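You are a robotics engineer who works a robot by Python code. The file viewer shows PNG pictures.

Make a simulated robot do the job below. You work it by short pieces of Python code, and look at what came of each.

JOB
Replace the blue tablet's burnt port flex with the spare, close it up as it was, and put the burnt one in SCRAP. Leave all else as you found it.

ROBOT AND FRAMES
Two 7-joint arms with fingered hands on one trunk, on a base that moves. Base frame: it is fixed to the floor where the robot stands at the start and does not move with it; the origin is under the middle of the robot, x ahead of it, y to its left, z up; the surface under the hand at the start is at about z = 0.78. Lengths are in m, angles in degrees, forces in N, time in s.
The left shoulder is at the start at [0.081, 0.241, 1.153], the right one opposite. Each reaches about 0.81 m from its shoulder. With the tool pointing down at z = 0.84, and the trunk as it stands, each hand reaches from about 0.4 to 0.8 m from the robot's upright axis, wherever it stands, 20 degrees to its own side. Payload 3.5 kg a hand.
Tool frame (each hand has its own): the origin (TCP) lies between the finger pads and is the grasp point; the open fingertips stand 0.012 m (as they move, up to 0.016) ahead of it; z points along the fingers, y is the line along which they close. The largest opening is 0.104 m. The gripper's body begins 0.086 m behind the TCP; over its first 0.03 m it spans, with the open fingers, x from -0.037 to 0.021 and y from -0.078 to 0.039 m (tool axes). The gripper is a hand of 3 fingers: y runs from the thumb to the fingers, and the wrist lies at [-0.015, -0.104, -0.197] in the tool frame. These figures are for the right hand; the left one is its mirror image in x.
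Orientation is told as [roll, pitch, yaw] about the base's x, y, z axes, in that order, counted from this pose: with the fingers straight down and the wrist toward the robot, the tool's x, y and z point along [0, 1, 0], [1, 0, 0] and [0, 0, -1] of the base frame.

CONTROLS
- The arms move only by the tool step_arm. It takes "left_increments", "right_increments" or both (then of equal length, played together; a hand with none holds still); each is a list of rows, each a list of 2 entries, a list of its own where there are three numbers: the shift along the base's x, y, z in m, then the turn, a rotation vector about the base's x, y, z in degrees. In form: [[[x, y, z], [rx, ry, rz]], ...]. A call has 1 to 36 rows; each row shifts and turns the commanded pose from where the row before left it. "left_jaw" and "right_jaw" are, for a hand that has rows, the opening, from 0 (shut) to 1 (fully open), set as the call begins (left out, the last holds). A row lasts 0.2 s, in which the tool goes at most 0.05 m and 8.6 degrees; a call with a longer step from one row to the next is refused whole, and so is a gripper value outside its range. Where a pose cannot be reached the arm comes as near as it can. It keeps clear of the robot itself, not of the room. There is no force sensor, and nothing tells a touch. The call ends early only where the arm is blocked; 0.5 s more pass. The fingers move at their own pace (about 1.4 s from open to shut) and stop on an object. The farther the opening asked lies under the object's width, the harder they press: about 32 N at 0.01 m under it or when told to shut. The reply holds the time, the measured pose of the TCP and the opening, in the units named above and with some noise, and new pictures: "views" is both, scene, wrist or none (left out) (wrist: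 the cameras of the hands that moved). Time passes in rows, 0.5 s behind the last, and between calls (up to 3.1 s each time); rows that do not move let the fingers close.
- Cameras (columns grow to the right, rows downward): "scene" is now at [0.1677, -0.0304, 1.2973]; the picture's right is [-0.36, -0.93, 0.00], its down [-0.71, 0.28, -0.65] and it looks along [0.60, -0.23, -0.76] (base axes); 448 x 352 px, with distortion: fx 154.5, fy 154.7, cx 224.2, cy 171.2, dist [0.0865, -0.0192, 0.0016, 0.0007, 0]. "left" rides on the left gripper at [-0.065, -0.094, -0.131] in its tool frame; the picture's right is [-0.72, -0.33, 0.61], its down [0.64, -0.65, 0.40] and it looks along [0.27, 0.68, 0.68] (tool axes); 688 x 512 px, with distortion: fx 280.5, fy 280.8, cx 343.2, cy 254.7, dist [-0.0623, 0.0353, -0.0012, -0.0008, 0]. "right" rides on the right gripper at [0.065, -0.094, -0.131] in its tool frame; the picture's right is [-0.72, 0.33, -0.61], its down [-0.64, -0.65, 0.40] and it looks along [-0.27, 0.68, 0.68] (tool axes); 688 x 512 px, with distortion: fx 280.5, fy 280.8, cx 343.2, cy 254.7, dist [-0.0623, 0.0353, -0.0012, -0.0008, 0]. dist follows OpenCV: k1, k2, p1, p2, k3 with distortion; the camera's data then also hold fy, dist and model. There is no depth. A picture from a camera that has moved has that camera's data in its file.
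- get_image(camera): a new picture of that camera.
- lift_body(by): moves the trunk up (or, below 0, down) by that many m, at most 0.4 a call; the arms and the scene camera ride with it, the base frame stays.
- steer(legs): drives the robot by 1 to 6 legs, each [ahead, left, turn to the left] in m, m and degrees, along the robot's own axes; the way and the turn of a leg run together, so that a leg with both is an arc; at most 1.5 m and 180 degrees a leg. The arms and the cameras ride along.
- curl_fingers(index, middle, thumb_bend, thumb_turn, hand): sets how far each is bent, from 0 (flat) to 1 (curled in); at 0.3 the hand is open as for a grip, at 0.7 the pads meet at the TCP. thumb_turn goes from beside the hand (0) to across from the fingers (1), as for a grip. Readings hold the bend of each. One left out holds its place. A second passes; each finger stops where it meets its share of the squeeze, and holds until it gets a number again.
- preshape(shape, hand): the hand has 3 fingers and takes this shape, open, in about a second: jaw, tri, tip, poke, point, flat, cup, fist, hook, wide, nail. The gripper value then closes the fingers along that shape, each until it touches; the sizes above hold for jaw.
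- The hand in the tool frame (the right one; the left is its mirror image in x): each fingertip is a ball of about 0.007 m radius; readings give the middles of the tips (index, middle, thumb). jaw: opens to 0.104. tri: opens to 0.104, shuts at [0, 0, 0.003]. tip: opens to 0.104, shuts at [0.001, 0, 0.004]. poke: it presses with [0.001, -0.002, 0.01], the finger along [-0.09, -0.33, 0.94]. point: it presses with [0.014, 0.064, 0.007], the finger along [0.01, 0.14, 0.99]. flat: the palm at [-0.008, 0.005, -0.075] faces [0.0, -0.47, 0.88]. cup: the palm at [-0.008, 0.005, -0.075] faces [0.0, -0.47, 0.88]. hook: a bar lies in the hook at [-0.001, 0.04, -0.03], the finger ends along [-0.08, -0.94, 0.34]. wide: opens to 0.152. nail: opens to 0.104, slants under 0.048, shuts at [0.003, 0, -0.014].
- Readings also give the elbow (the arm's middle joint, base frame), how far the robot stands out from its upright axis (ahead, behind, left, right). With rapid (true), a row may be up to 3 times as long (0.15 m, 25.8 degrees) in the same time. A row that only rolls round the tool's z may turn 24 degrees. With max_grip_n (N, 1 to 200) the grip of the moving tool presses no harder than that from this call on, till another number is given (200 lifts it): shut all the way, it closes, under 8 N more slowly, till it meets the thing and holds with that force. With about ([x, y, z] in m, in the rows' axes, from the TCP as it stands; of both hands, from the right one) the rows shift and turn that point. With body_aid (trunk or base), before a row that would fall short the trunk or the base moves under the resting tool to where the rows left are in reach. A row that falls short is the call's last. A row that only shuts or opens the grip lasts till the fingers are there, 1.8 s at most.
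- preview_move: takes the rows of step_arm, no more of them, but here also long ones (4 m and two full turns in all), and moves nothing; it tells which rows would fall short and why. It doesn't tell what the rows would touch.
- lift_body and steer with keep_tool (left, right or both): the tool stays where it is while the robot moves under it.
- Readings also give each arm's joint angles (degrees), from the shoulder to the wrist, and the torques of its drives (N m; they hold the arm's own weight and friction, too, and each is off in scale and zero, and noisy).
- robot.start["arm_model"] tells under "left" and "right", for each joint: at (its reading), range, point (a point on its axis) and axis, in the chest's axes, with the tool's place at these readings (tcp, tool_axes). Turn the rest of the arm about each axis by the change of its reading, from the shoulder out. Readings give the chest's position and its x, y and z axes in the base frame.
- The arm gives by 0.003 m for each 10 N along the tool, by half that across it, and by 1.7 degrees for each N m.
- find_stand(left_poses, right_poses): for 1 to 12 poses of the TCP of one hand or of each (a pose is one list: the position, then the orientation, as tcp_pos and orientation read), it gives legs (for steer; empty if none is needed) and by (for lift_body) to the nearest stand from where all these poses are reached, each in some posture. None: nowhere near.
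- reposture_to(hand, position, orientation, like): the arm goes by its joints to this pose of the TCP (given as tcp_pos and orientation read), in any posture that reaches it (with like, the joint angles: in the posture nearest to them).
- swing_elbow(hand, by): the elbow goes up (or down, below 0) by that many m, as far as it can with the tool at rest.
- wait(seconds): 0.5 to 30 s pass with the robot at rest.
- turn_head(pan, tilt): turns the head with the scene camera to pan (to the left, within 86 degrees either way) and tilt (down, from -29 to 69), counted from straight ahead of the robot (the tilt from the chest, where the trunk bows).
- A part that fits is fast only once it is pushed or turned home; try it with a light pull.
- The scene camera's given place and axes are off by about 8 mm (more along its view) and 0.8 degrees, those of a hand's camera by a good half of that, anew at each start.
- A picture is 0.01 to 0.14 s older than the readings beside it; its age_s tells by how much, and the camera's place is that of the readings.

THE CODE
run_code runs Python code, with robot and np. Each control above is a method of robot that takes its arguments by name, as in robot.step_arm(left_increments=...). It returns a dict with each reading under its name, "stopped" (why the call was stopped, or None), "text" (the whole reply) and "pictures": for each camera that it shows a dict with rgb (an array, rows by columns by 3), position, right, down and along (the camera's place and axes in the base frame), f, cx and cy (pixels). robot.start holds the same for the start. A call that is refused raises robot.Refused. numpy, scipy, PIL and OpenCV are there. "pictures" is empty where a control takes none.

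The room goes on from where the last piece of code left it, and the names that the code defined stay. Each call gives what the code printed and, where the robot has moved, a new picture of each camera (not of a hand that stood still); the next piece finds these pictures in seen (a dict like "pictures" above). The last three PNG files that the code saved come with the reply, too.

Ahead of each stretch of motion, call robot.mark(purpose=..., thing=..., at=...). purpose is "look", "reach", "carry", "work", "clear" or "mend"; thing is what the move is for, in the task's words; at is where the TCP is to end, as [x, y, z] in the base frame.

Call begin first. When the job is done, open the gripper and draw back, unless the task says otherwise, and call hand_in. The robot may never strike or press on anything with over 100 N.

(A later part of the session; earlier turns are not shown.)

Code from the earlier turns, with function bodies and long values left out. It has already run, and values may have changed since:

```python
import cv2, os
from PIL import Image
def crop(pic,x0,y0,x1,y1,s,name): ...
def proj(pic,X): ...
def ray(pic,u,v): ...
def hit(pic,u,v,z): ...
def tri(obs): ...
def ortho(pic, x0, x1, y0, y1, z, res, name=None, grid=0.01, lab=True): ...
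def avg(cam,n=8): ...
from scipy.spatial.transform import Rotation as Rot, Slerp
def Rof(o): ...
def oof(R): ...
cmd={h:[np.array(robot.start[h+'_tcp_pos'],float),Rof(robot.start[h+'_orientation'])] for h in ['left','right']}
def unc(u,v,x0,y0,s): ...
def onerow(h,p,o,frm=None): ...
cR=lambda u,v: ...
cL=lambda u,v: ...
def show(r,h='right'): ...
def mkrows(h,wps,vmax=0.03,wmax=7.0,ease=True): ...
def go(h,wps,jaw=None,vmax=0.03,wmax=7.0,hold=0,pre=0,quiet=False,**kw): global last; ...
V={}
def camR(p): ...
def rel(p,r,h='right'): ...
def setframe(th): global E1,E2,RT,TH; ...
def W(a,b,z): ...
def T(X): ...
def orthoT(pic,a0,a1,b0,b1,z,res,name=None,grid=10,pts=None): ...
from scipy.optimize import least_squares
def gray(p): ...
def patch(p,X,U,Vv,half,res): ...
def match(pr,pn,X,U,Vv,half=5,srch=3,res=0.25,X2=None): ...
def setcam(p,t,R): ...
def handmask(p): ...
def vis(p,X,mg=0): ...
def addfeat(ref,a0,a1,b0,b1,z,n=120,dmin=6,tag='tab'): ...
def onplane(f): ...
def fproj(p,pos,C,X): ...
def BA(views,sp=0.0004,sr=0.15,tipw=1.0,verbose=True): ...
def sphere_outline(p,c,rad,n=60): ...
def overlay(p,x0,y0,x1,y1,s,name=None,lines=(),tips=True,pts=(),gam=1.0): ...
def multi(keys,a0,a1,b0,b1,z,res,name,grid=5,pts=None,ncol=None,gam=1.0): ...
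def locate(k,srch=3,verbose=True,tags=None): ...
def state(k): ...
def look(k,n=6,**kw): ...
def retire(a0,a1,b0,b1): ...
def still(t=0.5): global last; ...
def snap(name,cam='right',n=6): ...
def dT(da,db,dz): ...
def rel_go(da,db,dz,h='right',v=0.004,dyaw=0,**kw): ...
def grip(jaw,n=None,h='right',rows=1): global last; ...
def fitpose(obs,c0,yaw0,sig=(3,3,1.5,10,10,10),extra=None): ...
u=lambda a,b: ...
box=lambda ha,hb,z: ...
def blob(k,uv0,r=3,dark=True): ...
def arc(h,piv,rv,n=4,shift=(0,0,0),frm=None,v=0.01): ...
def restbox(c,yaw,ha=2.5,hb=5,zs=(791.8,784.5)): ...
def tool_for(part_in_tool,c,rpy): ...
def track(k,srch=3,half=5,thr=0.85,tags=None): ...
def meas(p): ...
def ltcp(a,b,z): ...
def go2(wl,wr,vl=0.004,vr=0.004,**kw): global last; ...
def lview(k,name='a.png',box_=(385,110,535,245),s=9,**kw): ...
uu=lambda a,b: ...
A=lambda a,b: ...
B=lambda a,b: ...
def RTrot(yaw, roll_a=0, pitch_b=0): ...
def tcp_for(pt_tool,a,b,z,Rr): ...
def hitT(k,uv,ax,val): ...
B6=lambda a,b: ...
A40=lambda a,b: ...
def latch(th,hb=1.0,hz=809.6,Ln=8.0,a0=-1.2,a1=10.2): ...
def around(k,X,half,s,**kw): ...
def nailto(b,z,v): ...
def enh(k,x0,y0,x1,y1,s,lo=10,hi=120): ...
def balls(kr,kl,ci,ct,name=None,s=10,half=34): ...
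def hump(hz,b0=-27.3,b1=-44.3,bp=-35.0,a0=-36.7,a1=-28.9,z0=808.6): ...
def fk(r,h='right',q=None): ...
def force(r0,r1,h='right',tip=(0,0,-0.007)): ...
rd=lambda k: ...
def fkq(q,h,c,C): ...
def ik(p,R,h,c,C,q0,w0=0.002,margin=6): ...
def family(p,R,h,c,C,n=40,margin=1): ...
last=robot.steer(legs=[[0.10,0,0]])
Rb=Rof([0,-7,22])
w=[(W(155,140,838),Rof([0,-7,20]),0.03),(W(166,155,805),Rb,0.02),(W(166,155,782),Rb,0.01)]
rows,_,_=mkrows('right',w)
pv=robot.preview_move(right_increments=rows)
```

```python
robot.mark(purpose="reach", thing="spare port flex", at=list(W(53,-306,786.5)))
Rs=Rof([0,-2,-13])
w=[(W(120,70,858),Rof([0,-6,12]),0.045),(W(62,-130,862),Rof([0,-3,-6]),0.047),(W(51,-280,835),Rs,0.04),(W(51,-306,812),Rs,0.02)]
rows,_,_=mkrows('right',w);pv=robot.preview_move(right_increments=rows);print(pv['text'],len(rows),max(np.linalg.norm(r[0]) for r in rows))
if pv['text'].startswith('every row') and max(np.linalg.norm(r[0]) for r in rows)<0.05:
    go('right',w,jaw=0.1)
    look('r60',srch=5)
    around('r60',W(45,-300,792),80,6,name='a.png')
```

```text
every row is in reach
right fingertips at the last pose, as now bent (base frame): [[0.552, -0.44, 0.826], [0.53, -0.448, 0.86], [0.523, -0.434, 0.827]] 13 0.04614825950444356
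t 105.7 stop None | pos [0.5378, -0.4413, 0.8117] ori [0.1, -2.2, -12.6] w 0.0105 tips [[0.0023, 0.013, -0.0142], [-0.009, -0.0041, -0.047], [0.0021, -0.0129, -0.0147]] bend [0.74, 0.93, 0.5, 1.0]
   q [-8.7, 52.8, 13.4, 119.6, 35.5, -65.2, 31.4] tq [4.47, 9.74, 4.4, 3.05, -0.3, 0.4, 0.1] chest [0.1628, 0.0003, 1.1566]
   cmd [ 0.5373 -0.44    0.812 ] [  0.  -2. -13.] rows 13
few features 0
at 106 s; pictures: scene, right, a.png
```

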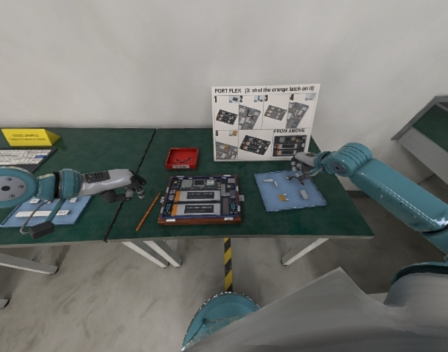

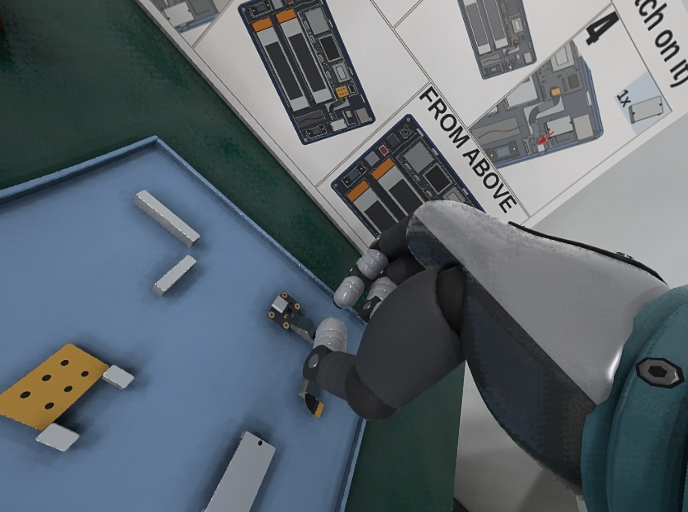

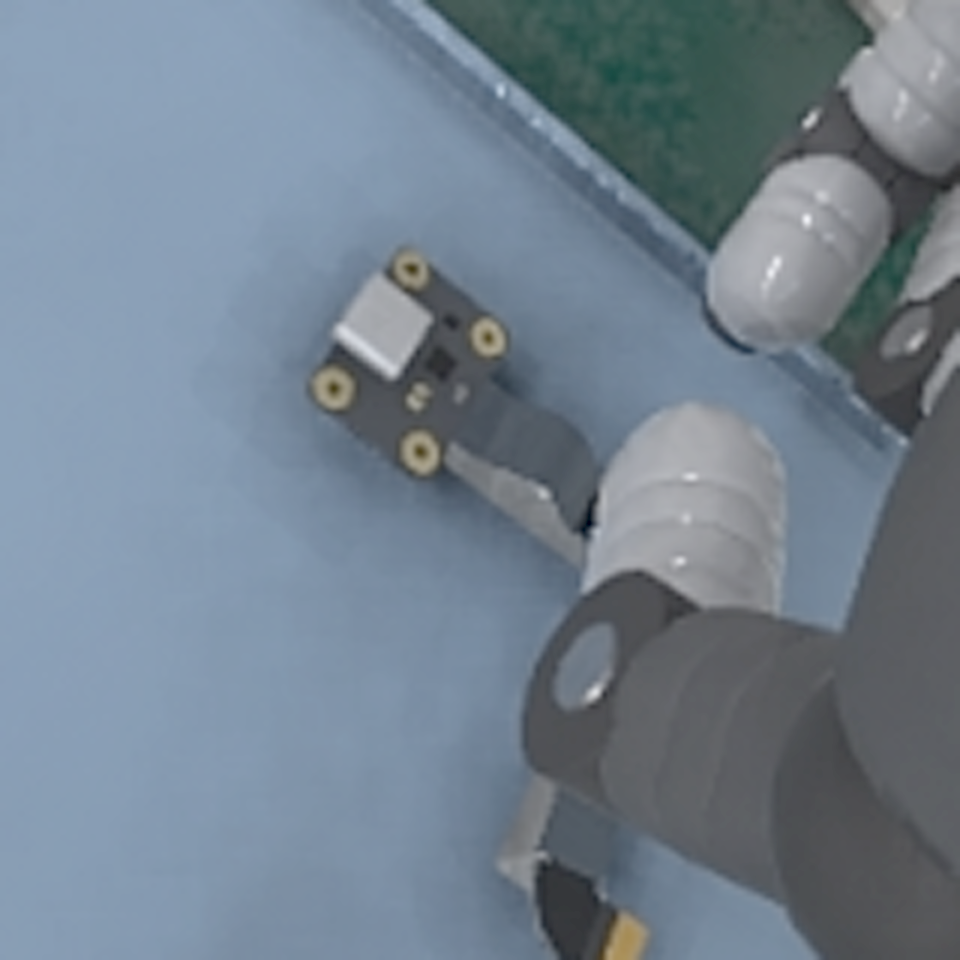

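```python
def ycen(k,uv,rad=4.0,it=3,thr=0.35):
    im=V[k]['rgb'].astype(float);y=(im[...,0]+im[...,1])/2-im[...,2]
    y=y+0.0;uv=np.array(uv,float)
    for _ in range(it):
        x0,y0=int(uv[0])-10,int(uv[1])-10
        w=cv2.resize(y[y0:y0+21,x0:x0+21].astype(np.float32),None,fx=5,fy=5,interpolation=cv2.INTER_CUBIC)
        xs=x0+(np.arange(105)+.5)/5-.5;ys=y0+(np.arange(105)+.5)/5-.5;XX,YY=np.meshgrid(xs,ys)
        m=np.hypot(XX-uv[0],YY-uv[1])<rad
        lo=np.percentile(w[m],10);w=np.clip(w-lo-thr*(w[m].max()-lo),0,None)*m
        uv=np.array([(w*XX).sum(),(w*YY).sum()])/w.sum()
    return uv
def ringc(k,X,rad=2.1):
    """ring centre by matching a projected bright annulus; X base guess"""
    p=V[k];g=p['rgb'].astype(np.float32);g=(g[...,0]*0.3+g[...,1]*0.7)
    from scipy.ndimage import map_coordinates
    th=np.linspace(0,2*np.pi,24,endpoint=False);uv0=proj(p,X)[0]
    ring=lambda r:proj(p,X+np.c_[np.cos(th),np.sin(th),0*th]*r/1000)-uv0
    a,b,c=ring(1.35),ring(0.3),ring(2.9)
    def sc(uv):
        f=lambda o:map_coordinates(g,[(uv+o)[:,1],(uv+o)[:,0]],order=1)
        fa=f(a);return np.mean(np.sort(fa)[:20])-0.6*f(b).mean()-0.4*np.median(f(c))
    best=uv0
    for st,n in ((0.5,int(rad*2)),(0.1,5)):
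        cs=[best+[i*st,j*st] for i in range(-n,n+1) for j in range(-n,n+1)];ss=[sc(q) for q in cs];best=cs[int(np.argmax(ss))]
    return best,max(ss)
rings0=[(-24.8,-46.6),(-24.6,-58.0),(-40.8,-46.6),(-41.3,-58.0)]
RG=[]
for a,b in rings0:
    ob=[]
    for k in ['r39','r40','r41','r42','r43','r44','r45','r47','r48','r49','r50','r53'][1:]:
        uv0=proj(V[k],W(a,b,808.7))[0]
        if not(15<uv0[0]<670 and 15<uv0[1]<495): continue
        uv,s_=ringc(k,W(a,b,808.7),1.5)
        if s_>35: ob.append((k,uv,s_))
    X,res=tri([(V[k],*uv) for k,uv,_ in ob]);RG.append(T(X))
    print(T(X).round(2),[(k,int(s_),tuple(r)) for (k,uv,s_),r in zip(ob,res)])
```

```text
[-24.91 -46.68 808.44] [('r40', 73, (np.float64(-0.1), np.float64(0.0))), ('r41', 77, (np.float64(-0.1), np.float64(-0.1))), ('r42', 74, (np.float64(0.1), np.float64(0.0))), ('r43', 76, (np.float64(0.0), np.float64(-0.1))), ('r44', 46, (np.float64(-0.0), np.float64(0.1))), ('r45', 43, (np.float64(-0.0), np.float64(0.1))), ('r47', 48, (np.float64(0.2), np.float64(-0.2))), ('r49', 36, (np.float64(0.2), np.float64(-0.2))), ('r50', 38, (np.float64(0.2), np.float64(-0.2))), ('r53', 42, (np.float64(-0.4), np.float64(0.2)))]
[-24.56 -57.98 808.55] [('r40', 62, (np.float64(0.1), np.float64(-0.1))), ('r41', 61, (np.float64(-0.2), np.float64(0.1))), ('r42', 63, (np.float64(-0.0), np.float64(-0.2))), ('r43', 61, (np.float64(0.1), np.float64(0.0))), ('r48', 46, (np.float64(0.1), np.float64(-0.2))), ('r49', 38, (np.float64(0.2), np.float64(-0.1))), ('r50', 40, (np.float64(0.2), np.float64(-0.1))), ('r53', 39, (np.float64(-0.6), np.float64(0.4)))]
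[-40.78 -46.54 808.53] [('r40', 81, (np.float64(0.0), np.float64(0.1))), ('r41', 83, (np.float64(-0.1), np.float64(0.2))), ('r42', 84, (np.float64(-0.1), np.float64(-0.2))), ('r43', 82, (np.float64(0.0), np.float64(-0.1))), ('r44', 58, (np.float64(-0.0), np.float64(0.1))), ('r45', 50, (np.float64(-0.1), np.float64(0.1))), ('r47', 58, (np.float64(0.2), np.float64(-0.2)))]
[-41.36 -57.81 808.33] [('r40', 66, (np.float64(0.3), np.float64(-0.2))), ('r41', 68, (np.float64(-0.1), np.float64(0.0))), ('r42', 64, (np.float64(-0.1), np.float64(-0.0))), ('r43', 65, (np.float64(-0.0), np.float64(0.3))), ('r49', 38, (np.float64(-0.1), np.float64(0.1))), ('r50', 40, (np.float64(0.0), np.float64(-0.1)))]
at 106 s; pictures: none, as the robot has not moved
```

```python
G0=np.array([-32.8,-34.3,808.5])   # grip point of the seated flex
RM=[np.array(q)-G0 for q in [(-24.9,-46.65,808.5),(-24.55,-57.95,808.5),(-40.8,-46.55,808.5),(-41.35,-57.85,808.5)]]
x0=np.array([52.9,-303.6,792,0,0,187.])
def mp(x,m):
    Rr=Rot.from_euler('xyz',x[3:],degrees=True).as_matrix();return np.array([W(*(x[:3]+Rr@np.array(q,float))) for q in m])
obs=[]
for k in ['r60','r37','r38','r39']:
    for m in RM:
        uv,s_=ringc(k,mp(x0,[m])[0],3.0)
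        print(k,uv.round(1),int(s_),end=' | ')
        if s_>25: obs.append((k,m,uv))
    print()
xs,_=fitpose(obs,x0[:3],187,sig=(3,3,2,1,1,5))
xs60,_=fitpose([o for o in obs if o[0]=='r60'],x0[:3],187,sig=(3,3,2,1,1,5))
tc=ycen('r60',(320,409),7);print('tail',tc,hitT('r60',tc,2,xs[2]))
multi(['r44','r47','r53','r56'],-8,16,-20,8,808.5,0.04,'a.png',grid=2,ncol=2,gam=0.7)
```

```text
r60 [285.6 324.9] 61 | r60 [271.1 314.3] 58 | r60 [296.8 305.9] 58 | r60 [284.2 294.3] 42 | 
r37 [342.  230.4] 34 | r37 [331.3 220.6] 36 | r37 [348.6 219.2] 22 | r37 [338.9 209.2] 22 | 
r38 [349.  226.3] 40 | r38 [338.2 216.1] 35 | r38 [355.5 215.1] 23 | r38 [345.8 204.7] 17 | 
r39 [349.4 226.1] 38 | r39 [338.7 215.9] 39 | r39 [356.  214.8] 27 | r39 [346.1 204.3] 14 | 
pose [  50.52 -303.07  793.7    -0.21   -0.37  186.74] +- [0.4 0.1 0.4 0.8 0.7 0.6] res px [-0.  -0.  -0.2 -0.3  0.  -0.3 -0.2 -0.2 -0.9 -0.1 -0.9 -0.3  0.5  0.3  0.5  0.2  0.5  0.3  0.4  0.2  0.4  0.3]
pose [  51.63 -303.57  791.94   -0.05    0.12  186.69] +- [1.  0.3 1.4 0.9 0.9 0.8] res px [-0.   0.   0.1 -0.1  0.  -0.1 -0.1  0.1]
tail [318.64452882 409.50078178] [  16.65108941 -337.82377011  793.70209591]
at 106 s; pictures: a.png
```

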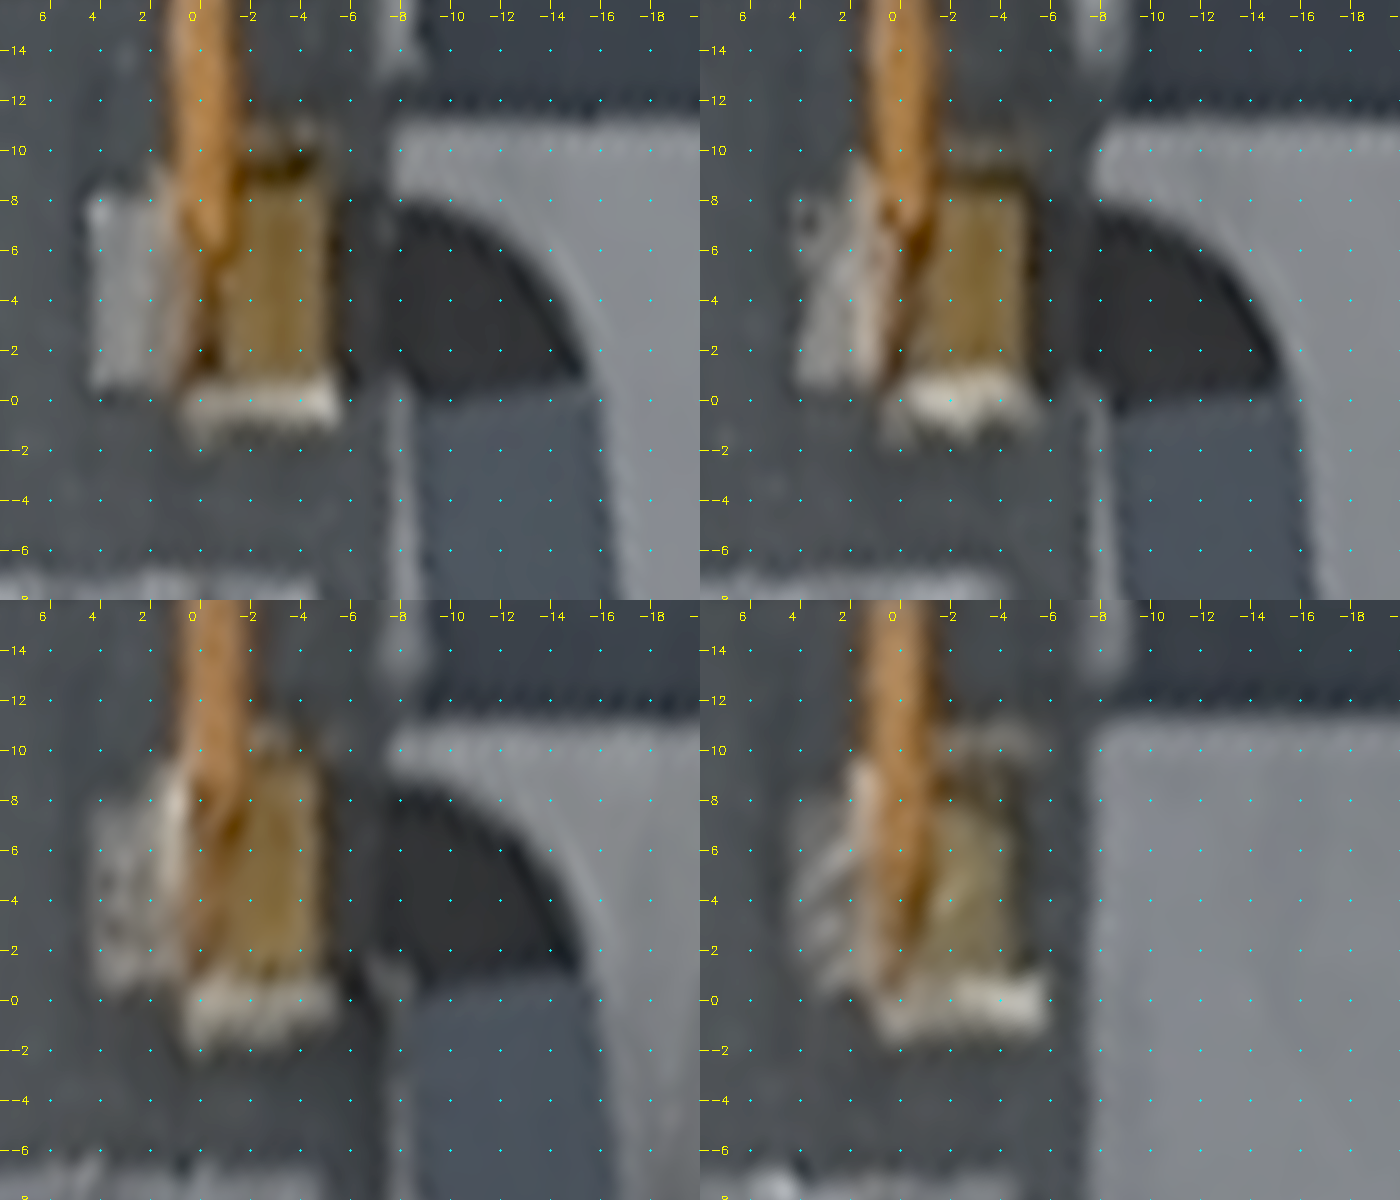

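```python
TM=np.array([4.3,-2.8,808.5])-G0
CM=[np.array(q)-G0 for q in [(-0.4,-8.7,808.5),(0.6,-15.6,808.5),(-21.3,-10.3,808.5),(-20.8,-17.6,808.5)]]
def flexlines(x):
    L=[]
    th=np.linspace(0,2*np.pi,17)
    for m in RM: L.append(mp(x,m+1.9*np.c_[np.cos(th),np.sin(th),0*th]))
    L.append(mp(x,TM+np.array(box(3.9,2.3,0))))
    L.append(mp(x,[CM[0],CM[1],CM[3],CM[2],CM[0]]))
    for l in hump(2.7,bp=-34.3): L.append(mp(x,[T(q)-G0 for q in l]))
    return L
o60=[o for o in obs if o[0]=='r60']+[('r60',TM,tc)]
xa,_=fitpose(o60,x0[:3],187,sig=(3,3,5,.3,.3,5))
xb,_=fitpose(o60,[51,-303,792.5],187,sig=(3,3,.01,.3,.3,5))
a=overlay(V['r60'],260,280,340,425,8,None,lines=flexlines(xa),tips=False,gam=0.7)
b=overlay(V['r44'],*(lambda u:(u[0]-45,u[1]-72,u[0]+45,u[1]+73))(proj(V['r44'],W(-18,-25,808.5))[0].astype(int)),8,None,lines=flexlines(np.r_[G0,0,0,0]),tips=False,gam=0.7)
Image.fromarray(np.hstack([a,b])).save('a.png')
state('r60')
```

```text
pose [  51.01 -303.49  792.45   -0.05    0.03  185.83] +- [0.4 0.2 0.6 0.3 0.3 0.3] res px [-0.2  0.1 -0.1 -0.3  0.1  0.2  0.1  0.1  0.1 -0.1]
pose [  50.98 -303.47  792.5    -0.05    0.03  185.83] +- [0.1 0.1 0.  0.3 0.3 0.3] res px [-0.2  0.1 -0.1 -0.3  0.1  0.1  0.1  0.1  0.1 -0.1]
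  tcpT [  51.95 -307.05  811.7 ] ori [  0.1  -2.2 -12.6] cmdT [  51. -306.  812.] index [  64.  -303.2  826.4] thumb [  38.3 -306.7  825.9] mid [  51.2 -305.   826.1]
at 106 s; pictures: a.png
```

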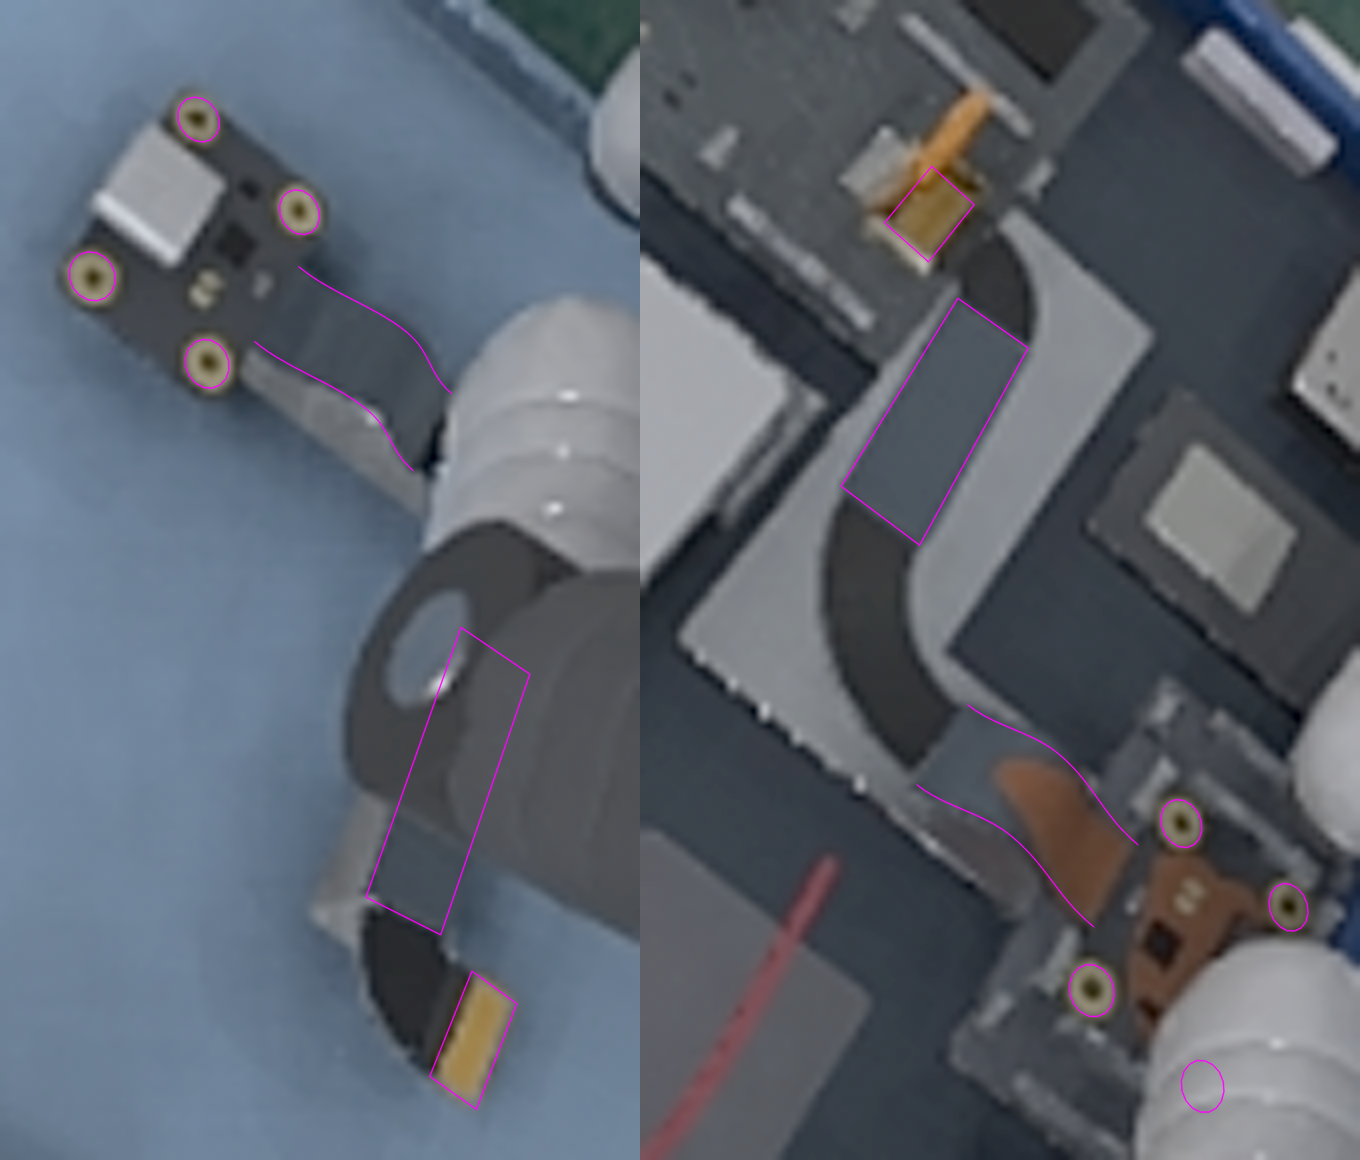

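```python
robot.mark(purpose="reach", thing="spare port flex", at=list(W(51.7,-305.75,786.9)))
Rs2=Rof([0,-1.8,-14.6])
p1=cmd['right'][0]+dT(-0.25,1.3,-24.8)
go('right',[(p1+[0,0,0.007],Rs2,0.009),(p1,Rs2,0.0035)],jaw=0.09)
def fitflex(keys,x,sig=(3,3,3,.3,.3,3),tail=True,name=None,rad=2.5,smin=25):
    ob=[]
    for k in keys:
        for m in RM:
            uv,s_=ringc(k,mp(x,[m])[0],rad)
            if s_>smin: ob.append((k,m,uv))
        if tail:
            ob.append((k,TM,ycen(k,proj(V[k],mp(x,[TM]))[0],7)))
    print([(o[0],o[2].round(1)) for o in ob])
    x0=np.array(x,float)
    def fun(x):
        return np.r_[np.concatenate([(proj(V[k],mp(x,[m]))[0]-uv)/0.25 for k,m,uv in ob]),(x-x0)/sig]
    s=least_squares(fun,x0,loss='soft_l1');cov=np.sqrt(np.diag(np.linalg.inv(s.jac.T@s.jac)))
    print('pose',s.x.round(2),'+-',cov.round(1),'res',(s.fun[:-6]*0.25).round(1));return s.x
def intool(k,x):
    t,R=V[k]['tcp'];Rf=RT@Rot.from_euler('xyz',x[3:],degrees=True).as_matrix()
    return R.T@(W(*x[:3])-t),R.T@Rf
snap('r61');setcam(V['r61'],*meas(V['r61']));state('r61')
xc=fitflex(['r61'],xa)
print('grip in tool',(intool('r61',xc)[0]*1000).round(2),'ref',(intool('r53',np.r_[G0,0,0,0])[0]*1000).round(2))
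overlay(V['r61'],280,250,390,440,6,'a.png',lines=flexlines(xc),tips=False,gam=0.7)
```

```text
t 106.8 stop None | pos [0.5375, -0.4391, 0.7873] ori [-0.2, -1.9, -14.4] w 0.0105 tips [[0.0023, 0.013, -0.0142], [-0.009, -0.0041, -0.047], [0.0021, -0.0129, -0.0147]] bend [0.74, 0.93, 0.5, 1.0]
   q [-7.6, 50.1, 9.9, 117.2, 31.1, -63.7, 32.7] tq [4.38, 9.26, 4.51, 3.04, -0.26, 0.55, 0.03] chest [0.1628, 0.0003, 1.1566]
   cmd [ 0.5375 -0.4387  0.7872] [  0.   -1.8 -14.6] rows 4
  tcpT [  50.92 -305.08  787.3 ] ori [ -0.2  -1.9 -14.4] cmdT [  50.75 -304.7   787.2 ] index [  63.1 -301.5  801.9] thumb [  37.4 -304.2  801.6] mid [  50.3 -302.9  801.7]
[('r61', array([310.3, 316.4])), ('r61', array([294.5, 304.9])), ('r61', array([320.3, 295.3])), ('r61', array([306.6, 283.1])), ('r61', array([349. , 410.8]))]
pose [  48.33 -302.86  794.46   -0.19    0.01  184.91] +- [0.3 0.2 0.4 0.3 0.3 0.3] res [-0.7  0.4 -0.6 -0.3  0.3  0.6  0.3 -0.1  0.1 -0.2]
grip in tool [ 2.44 -2.12 -7.25] ref [ 2.18 -0.27 -5.48]
at 107 s; pictures: scene, right, a.png
```

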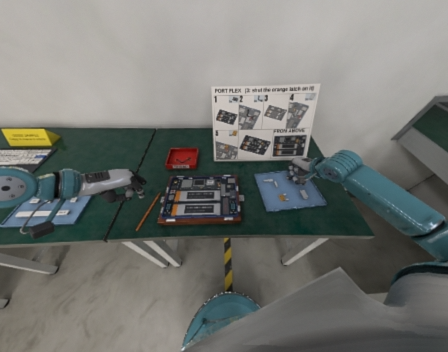

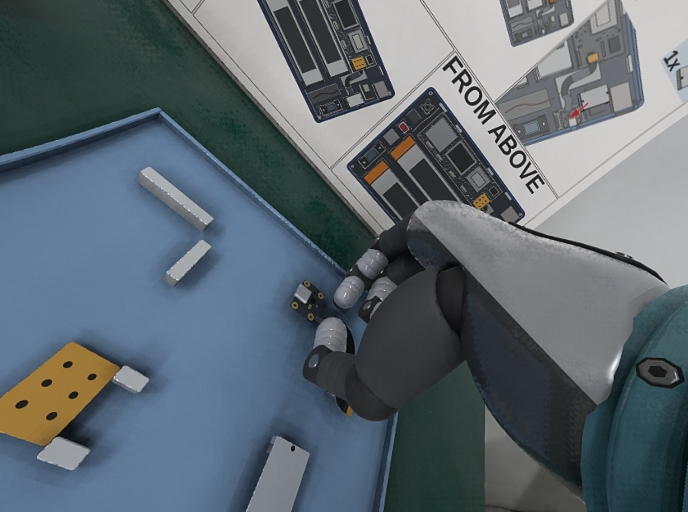

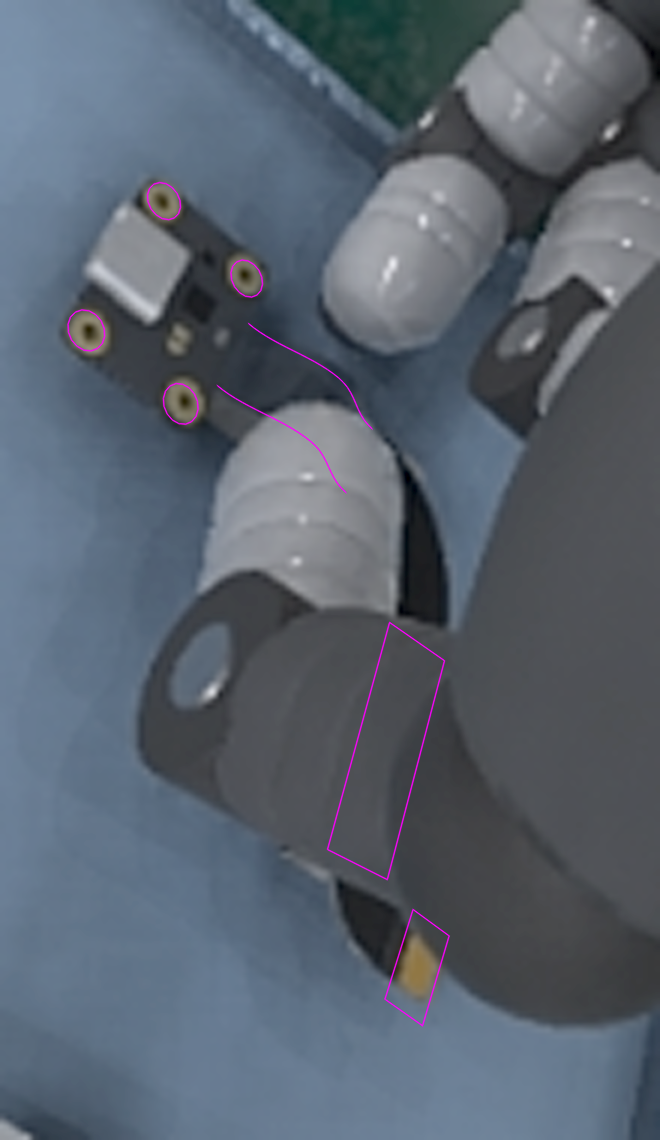

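```python
xc=fitflex(['r61'],xa,sig=(3,3,.5,.2,.2,.5),tail=False)
print('grip in tool',(intool('r61',xc)[0]*1000).round(2))
a=overlay(V['r61'],325,385,365,425,14,None,lines=flexlines(xc),tips=False,gam=0.7)
b=overlay(V['r60'],295,383,335,423,14,None,lines=flexlines(xa),tips=False,gam=0.7)
c=overlay(V['r61'],290,280,360,350,8,None,lines=flexlines(xc),tips=False,gam=0.6)
Image.fromarray(np.hstack([a,b,c])).save('a.png')
```

```text
[('r61', array([310.3, 316.4])), ('r61', array([294.5, 304.9])), ('r61', array([320.3, 295.3])), ('r61', array([306.6, 283.1]))]
pose [  50.5  -303.44  792.45   -0.04    0.02  186.44] +- [0.4 0.2 0.5 0.2 0.2 0.4] res [-0.2 -0.   0.  -0.1  0.1  0.1  0.1  0. ]
grip in tool [ 1.66 -0.08 -5.17]
at 107 s; pictures: a.png
```

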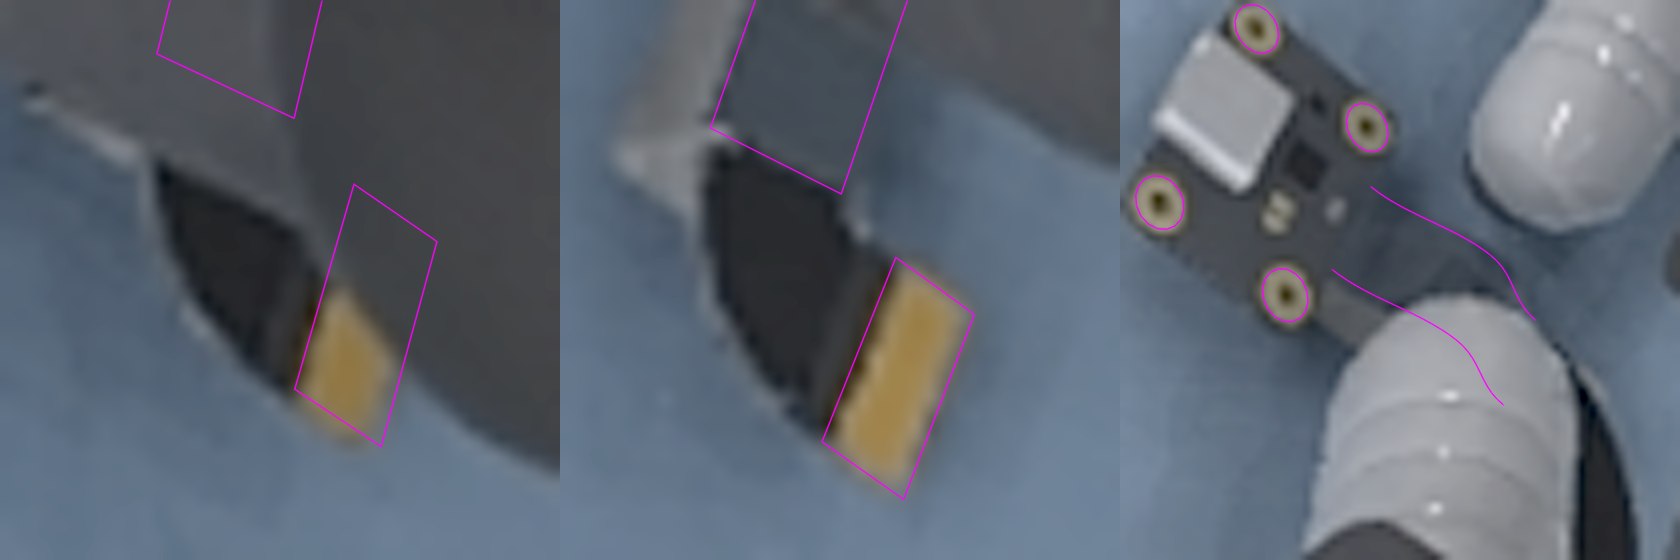

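```python
grip(0.0,10)
snap('r62');setcam(V['r62'],*meas(V['r62']));print(force(rd('r61'),rd('r62')))
xd=fitflex(['r62'],xc,sig=(3,3,1,3,3,5),tail=False,rad=4)
print('grip in tool',(intool('r62',xd)[0]*1000).round(2))
overlay(V['r62'],280,250,390,440,6,'a.png',lines=flexlines(xd),tips=False,gam=0.7)
if 0.0015<last['right_gripper_width']<0.006:
    robot.mark(purpose="carry", thing="spare port flex", at=list(W(-32.8,-32,803)))
    rel_go(0,0,9,v=0.003)
    snap('r63');setcam(V['r63'],*meas(V['r63']))
    xe=fitflex(['r63'],xd+[0,0,9,0,0,0],sig=(3,3,1,3,3,5),tail=False,rad=4)
    print('grip in tool',(intool('r63',xe)[0]*1000).round(2))
    overlay(V['r63'],280,250,390,440,6,'b.png',lines=flexlines(xe),tips=False,gam=0.7)
```

```text
t 108.1 stop None | pos [0.5376, -0.439, 0.7877] ori [-0.2, -1.9, -14.4] w 0.0024 tips [[0.0026, 0.0079, -0.0127], [-0.0095, -0.0037, -0.0529], [0.0027, -0.01, -0.0162]] bend [0.75, 0.97, 0.5, 1.0]
   q [-7.6, 50.1, 9.9, 117.2, 31.2, -63.8, 32.7] tq [3.81, 9.42, 4.53, 3.24, -0.17, 0.39, 0.05] chest [0.1628, 0.0003, 1.1566]
(array([ 1.6,  0.2, -1. ]), array([-0.35,  0.14,  0.05, -0.01, -0.  , -0.  ,  0.03]))
[('r62', array([310.6, 313.6])), ('r62', array([321.6, 297.3])), ('r62', array([309.1, 283.3]))]
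pose [  49.78 -303.87  792.38    1.05   -7.67  177.07] +- [0.8 0.3 0.9 1.4 1.2 0.8] res [-0.   0.1 -0.  -0.1  0.1  0. ]
grip in tool [ 1.18 -0.93 -4.72]
t 109.1 stop None | pos [0.5381, -0.44, 0.7969] ori [-0.2, -1.9, -14.4] w 0.0019 tips [[0.0026, 0.0079, -0.0127], [-0.009, -0.0036, -0.0595], [0.0027, -0.01, -0.0162]] bend [0.75, 1.0, 0.5, 1.0]
   q [-7.6, 50.8, 10.8, 118.3, 32.0, -65.0, 32.9] tq [3.94, 10.21, 4.67, 3.18, -0.16, 0.42, 0.07] chest [0.1629, 0.0003, 1.1566]
   cmd [ 0.5375 -0.4387  0.7962] [  0.   -1.8 -14.6] rows 3
[('r63', array([310.5, 313.6])), ('r63', array([295.9, 299.5])), ('r63', array([321.3, 297.4])), ('r63', array([308.8, 283.5]))]
pose [  50.3  -304.48  801.8     1.71   -8.75  176.6 ] +- [0.7 0.3 0.9 1.1 0.8 0.5] res [-0.2 -0.   0.1  0.1  0.  -0.  -0.   0. ]
grip in tool [ 1.36 -1.19 -4.95]
at 109 s; pictures: scene, right, a.png, b.png
```

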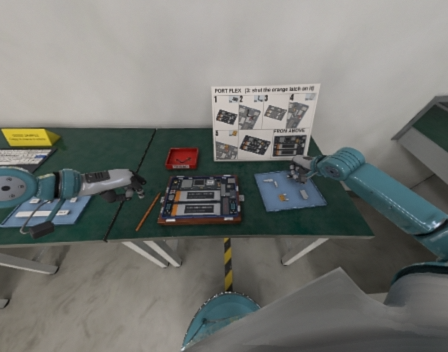

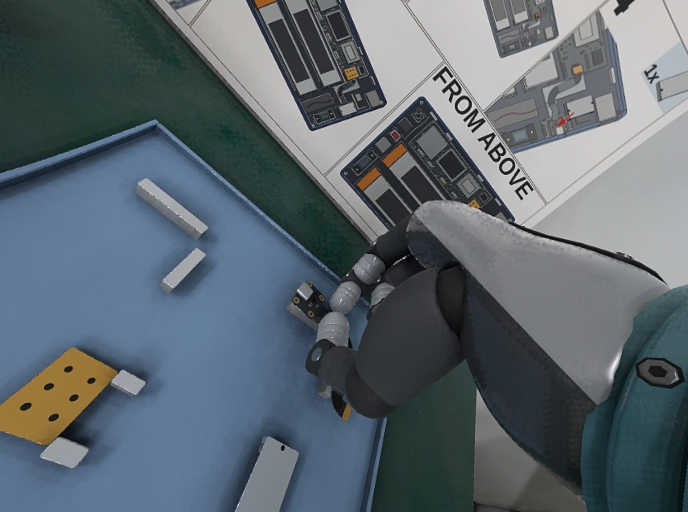

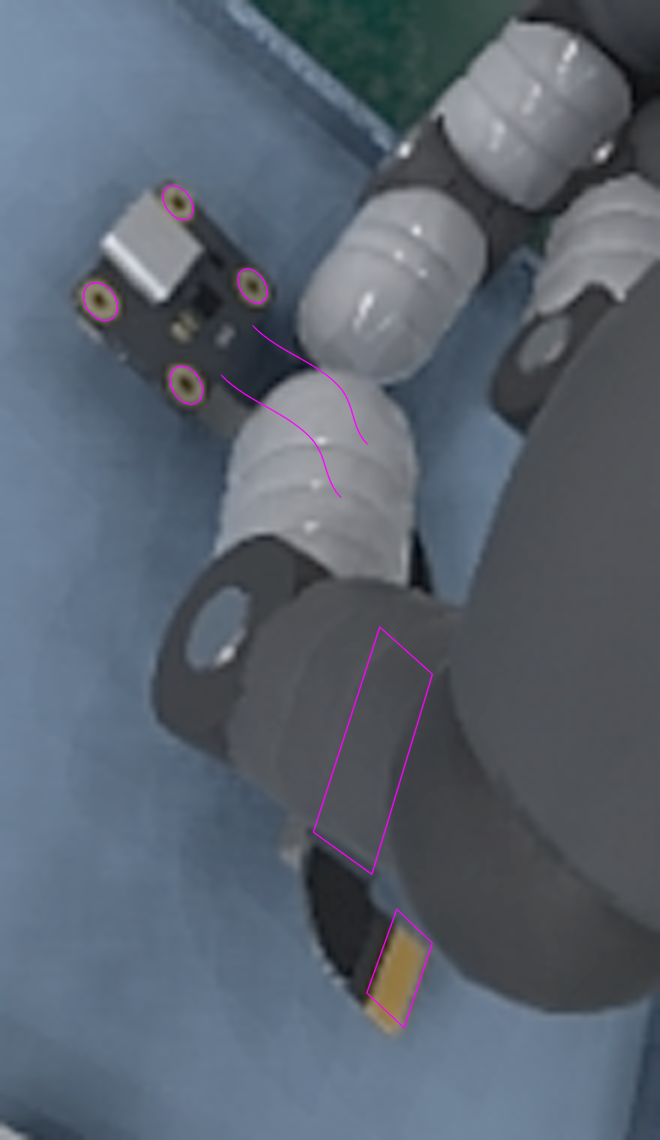

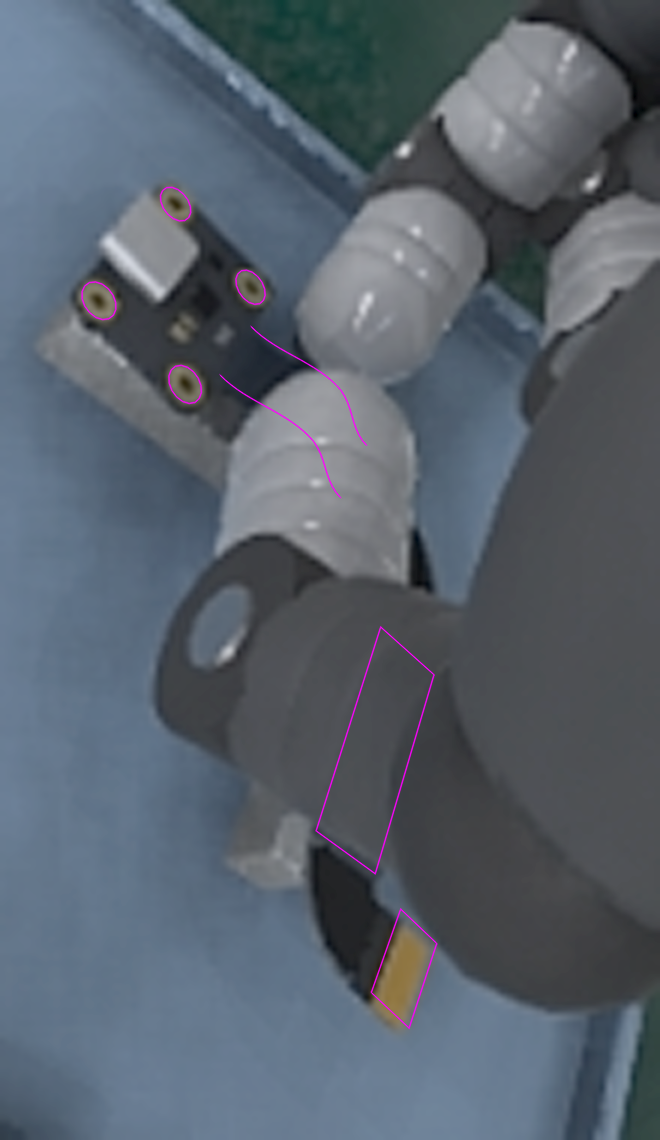

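```python
def tailpts(k,x,rad=7):
    return ycen(k,proj(V[k],mp(x,[TM]))[0],rad)
xe2=fitflex(['r63'],xe,sig=(3,3,2,5,5,5),tail=True,rad=2)
FT=intool('r63',xe2);print((FT[0]*1000).round(2))
overlay(V['r63'],280,250,390,440,6,'a.png',lines=flexlines(xe2),tips=False,gam=0.7)
pT,RTg=tool_for(FT,G0+[0,0,22],[0,0,0]);print(T(pT),oof(RTg))
p0,Ra=cmd['right']
def yawpath(R0,R1,total,fr):
    """turn by total deg about z, blending the leftover tilt"""
    Rz=lambda a:Rot.from_euler('z',a,degrees=True).as_matrix()
    rest=Rot.from_matrix((Rz(total)@R0).T@R1).as_rotvec()
    return [Rz(total*f)@R0@Rot.from_rotvec(rest*f**2).as_matrix() for f in fr]
fr=[0.05,0.2,0.4,0.6,0.8,0.95,1.0]
Rl=yawpath(Ra,RTg,183,fr)
pp=[W(50,-303,822),W(38,-270,850),W(15,-205,862),W(-10,-135,862),W(-27,-70,855),pT+dT(0,-3,10),pT]
wr=[(p,R,0.03) for p,R in zip(pp,Rl)]
rows,_,_=mkrows('right',wr,wmax=7.8);print(len(rows),max(np.linalg.norm(r[1]) for r in rows))
pv=robot.preview_move(right_increments=rows);print(pv['text'])
```

```text
[('r63', array([310.6, 313.5])), ('r63', array([296. , 299.6])), ('r63', array([321.3, 297.4])), ('r63', array([308.8, 283.5])), ('r63', array([346.2, 412.3]))]
pose [  49.41 -304.2   802.57    0.72   -8.9   176.53] +- [0.2 0.1 0.3 0.8 0.6 0.6] res [-0.3  0.2  0.  -0.1  0.   0.1  0.1 -0.1  0.  -0.1]
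[ 1.73 -2.03 -5.74]
[-36.10984983 -32.98511261 825.26688338] [ -0.89764994 -10.80360657 169.09596387]
24 7.661783410585116
every row is in reach
right fingertips at the last pose, as now bent (base frame): [[0.543, -0.156, 0.84], [0.564, -0.149, 0.883], [0.561, -0.16, 0.839]]
at 109 s; pictures: scene, a.png
```

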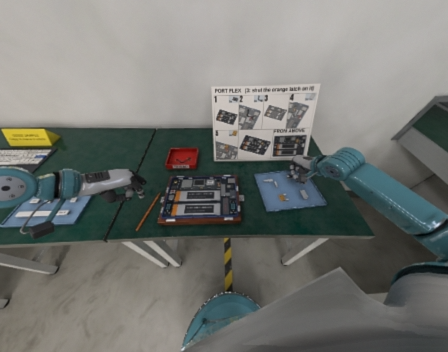

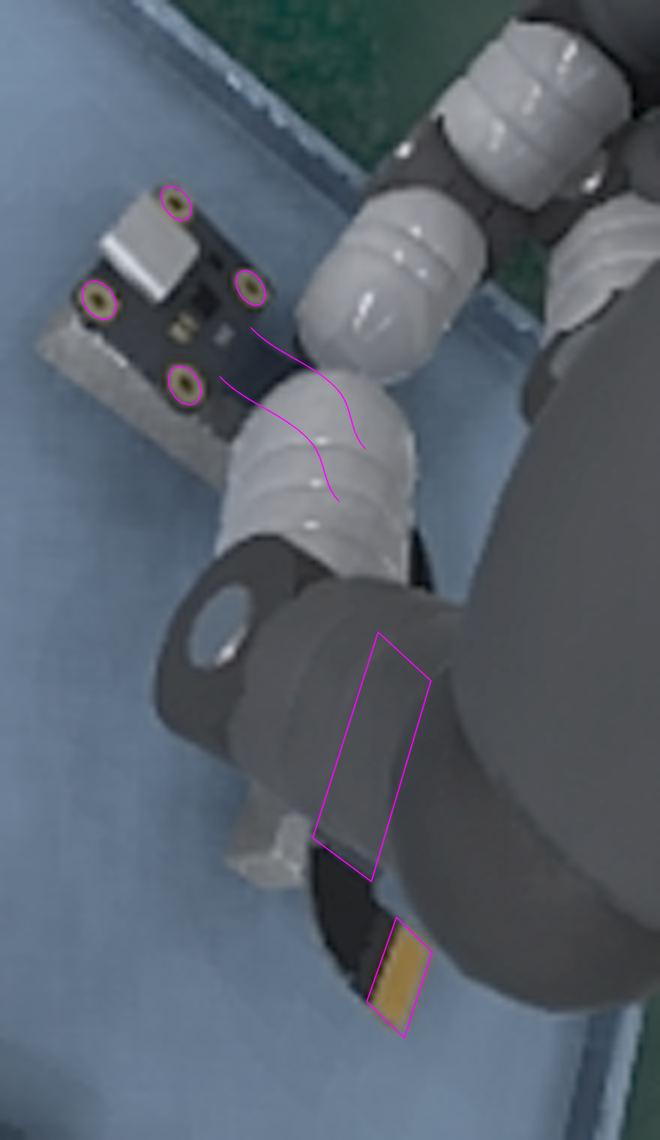

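```python
def go2(wl,wr,vl=0.004,vr=0.004,lpre=0,wmax=7.0,preview=False,**kw):
    global last
    a,pl,Rl=mkrows('left',wl,vl,wmax);b,pr,Rr=mkrows('right',wr,vr,wmax);Z=[[0,0,0],[0,0,0]]
    a=[Z]*lpre+a;n=max(len(a),len(b))
    A_=dict(left_increments=a+[Z]*(n-len(a)),right_increments=b+[Z]*(n-len(b)))
    if preview: return robot.preview_move(**A_)['text'],n
    last=robot.step_arm(**A_,**kw)
    cmd['left']=[pl,Rl];cmd['right']=[pr,Rr];show(last,'left');show(last)
    if last['stopped']: print(last['text'])
    return last
RL=cmd['left'][1]
wl=[(W(0,145,860),RL,0.025),(W(15,125,830),RL,0.012),(W(15,125,819.5),RL,0.004)]
t1=go2(wl,wr+[(pT+[0,0,-0.023],RTg,0.01)],lpre=12,wmax=7.8,preview=True);print(t1)
if t1[0].startswith('every row'):
    robot.mark(purpose="carry", thing="spare port flex", at=list(pT+[0,0,-0.022]))
    go2(wl,wr,lpre=12,wmax=7.8)
    look('r64',srch=6)
    snap('l23','left');locate('l23',srch=6)
```

```text
('every row is in reach\nleft fingertips at the last pose, as now bent (base frame): [[0.649, -0.025, 0.817], [0.655, -0.005, 0.864], [0.641, -0.011, 0.859]]\nright fingertips at the last pose, as now bent (base frame): [[0.543, -0.156, 0.816], [0.564, -0.149, 0.86], [0.561, -0.16, 0.816]]', 26)
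t 114.4 stop None | pos [0.6508, -0.0234, 0.8217] ori [0.1, -15.0, -75.0] w 0.0001 tips [[-0.0012, 0.0011, 0.0034], [0.0084, -0.0039, -0.0471], [-0.0057, -0.0033, -0.0407]] bend [0.71, 0.93, 1.0, 1.0]
   q [70.8, 22.8, -76.6, 77.4, 91.9, -39.3, -36.9] tq [12.73, -0.14, 5.82, 1.59, 0.37, 0.53, 0.1] chest [0.1626, -0.0003, 1.1553]
t 114.4 stop None | pos [0.5484, -0.1547, 0.8255] ori [-1.2, -11.0, 169.4] w 0.0012 tips [[0.005, 0.0079, -0.0131], [-0.0084, -0.0015, -0.0593], [0.0024, -0.0111, -0.0139]] bend [0.75, 1.0, 0.5, 1.0]
   q [76.4, 19.5, -75.9, 58.2, 106.2, -113.8, -126.3] tq [14.27, 0.63, 3.81, 1.59, 0.36, -0.59, 0.05] chest [0.1626, -0.0003, 1.1553]
r64 n 67 med 0.14 vis-meas [ 0.51  0.61 -0.46 -0.01 -0.16 -0.08]
  tcpT [-35.6  -33.5  825.04] ori [ -1.22 -10.84 169.33] cmdT [-36.11 -32.99 825.27] index [-40.  -39.6 839.3] thumb [-21.8 -34.  836.6] mid [-30.9 -36.8 837.9]
l23 n 139 med 0.09 vis-meas [ 0.26  1.1  -0.94  0.09 -0.02 -0.04]
  tcpT [ 15.47 125.4  820.76] ori [  0.14 -14.91 -75.05] cmdT [ 15.  125.  819.5] index [ 15.6 123.1 817.8] thumb [  2.9 133.3 859.2] mid [  9.2 128.2 838.5]
at 114 s; pictures: scene, right, left
```

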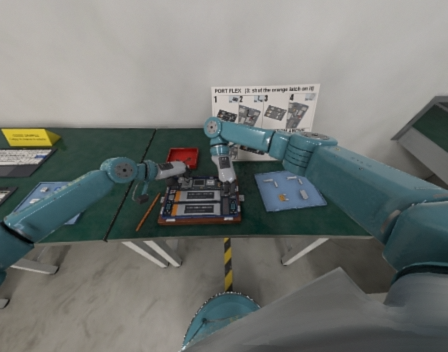

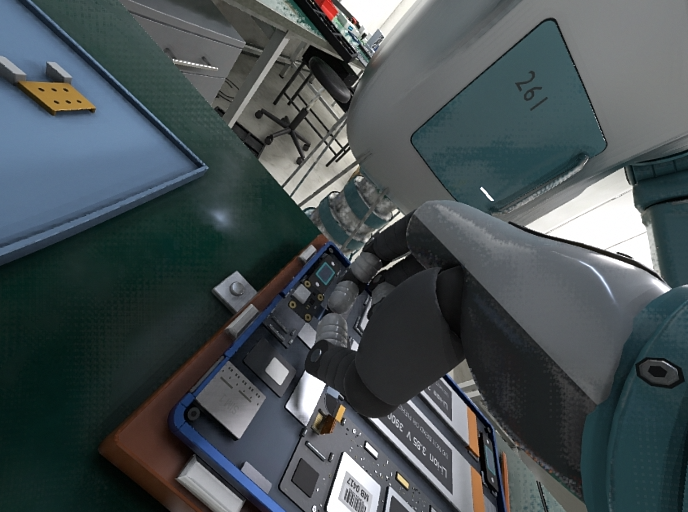

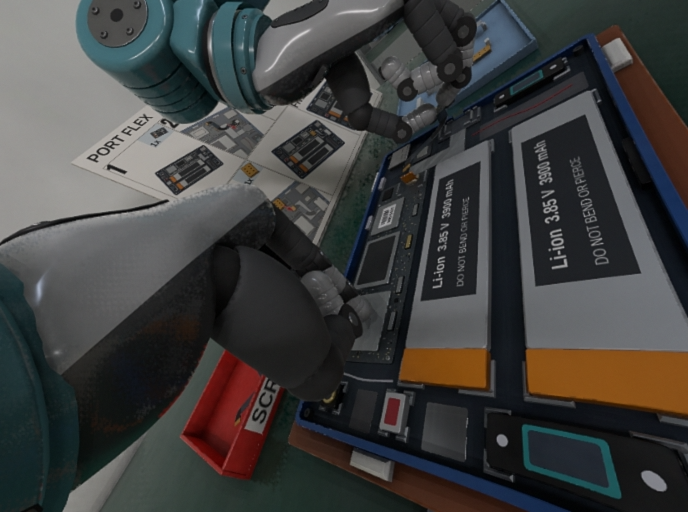

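```python
def fromtool(k,FT):
    t,R=V[k]['tcp'];return np.r_[T(t+R@FT[0]),Rot.from_matrix(RT.T@R@FT[1]).as_euler('xyz',degrees=True)]
xf=fromtool('r64',FT);print(xf.round(2))
xg=fitflex(['r64'],xf,sig=(3,3,2,8,8,8),tail=True,rad=4,smin=15)
snap('l23b','left',n=16);locate('l23b',srch=6,verbose=False)
a=overlay(V['r64'],280,270,370,440,6,None,lines=flexlines(xg),tips=False,gam=0.6)
b=overlay(V['l23b'],385,85,485,187,10,None,lines=flexlines(xg),tips=False,gam=0.5)
Image.fromarray(np.hstack([a,b])).save('a.png')
b=overlay(V['l23b'],385,85,485,187,10,'b.png',tips=False,gam=0.5)
```

```text
[-32.28 -34.83 830.27   0.3    0.09   0.17]
[('r64', array([307.5, 316.8])), ('r64', array([292.3, 304. ])), ('r64', array([320. , 296.9])), ('r64', array([307. , 283.6])), ('r64', array([340.1, 412.2]))]
pose [-32.51 -35.18 829.02  -0.47  11.48   5.34] +- [0.3 0.2 0.3 0.9 0.8 0.5] res [-0.2  0.1  0.1 -0.1  0.   0.1  0.  -0.1  0.  -0. ]
at 114 s; pictures: a.png, b.png
```

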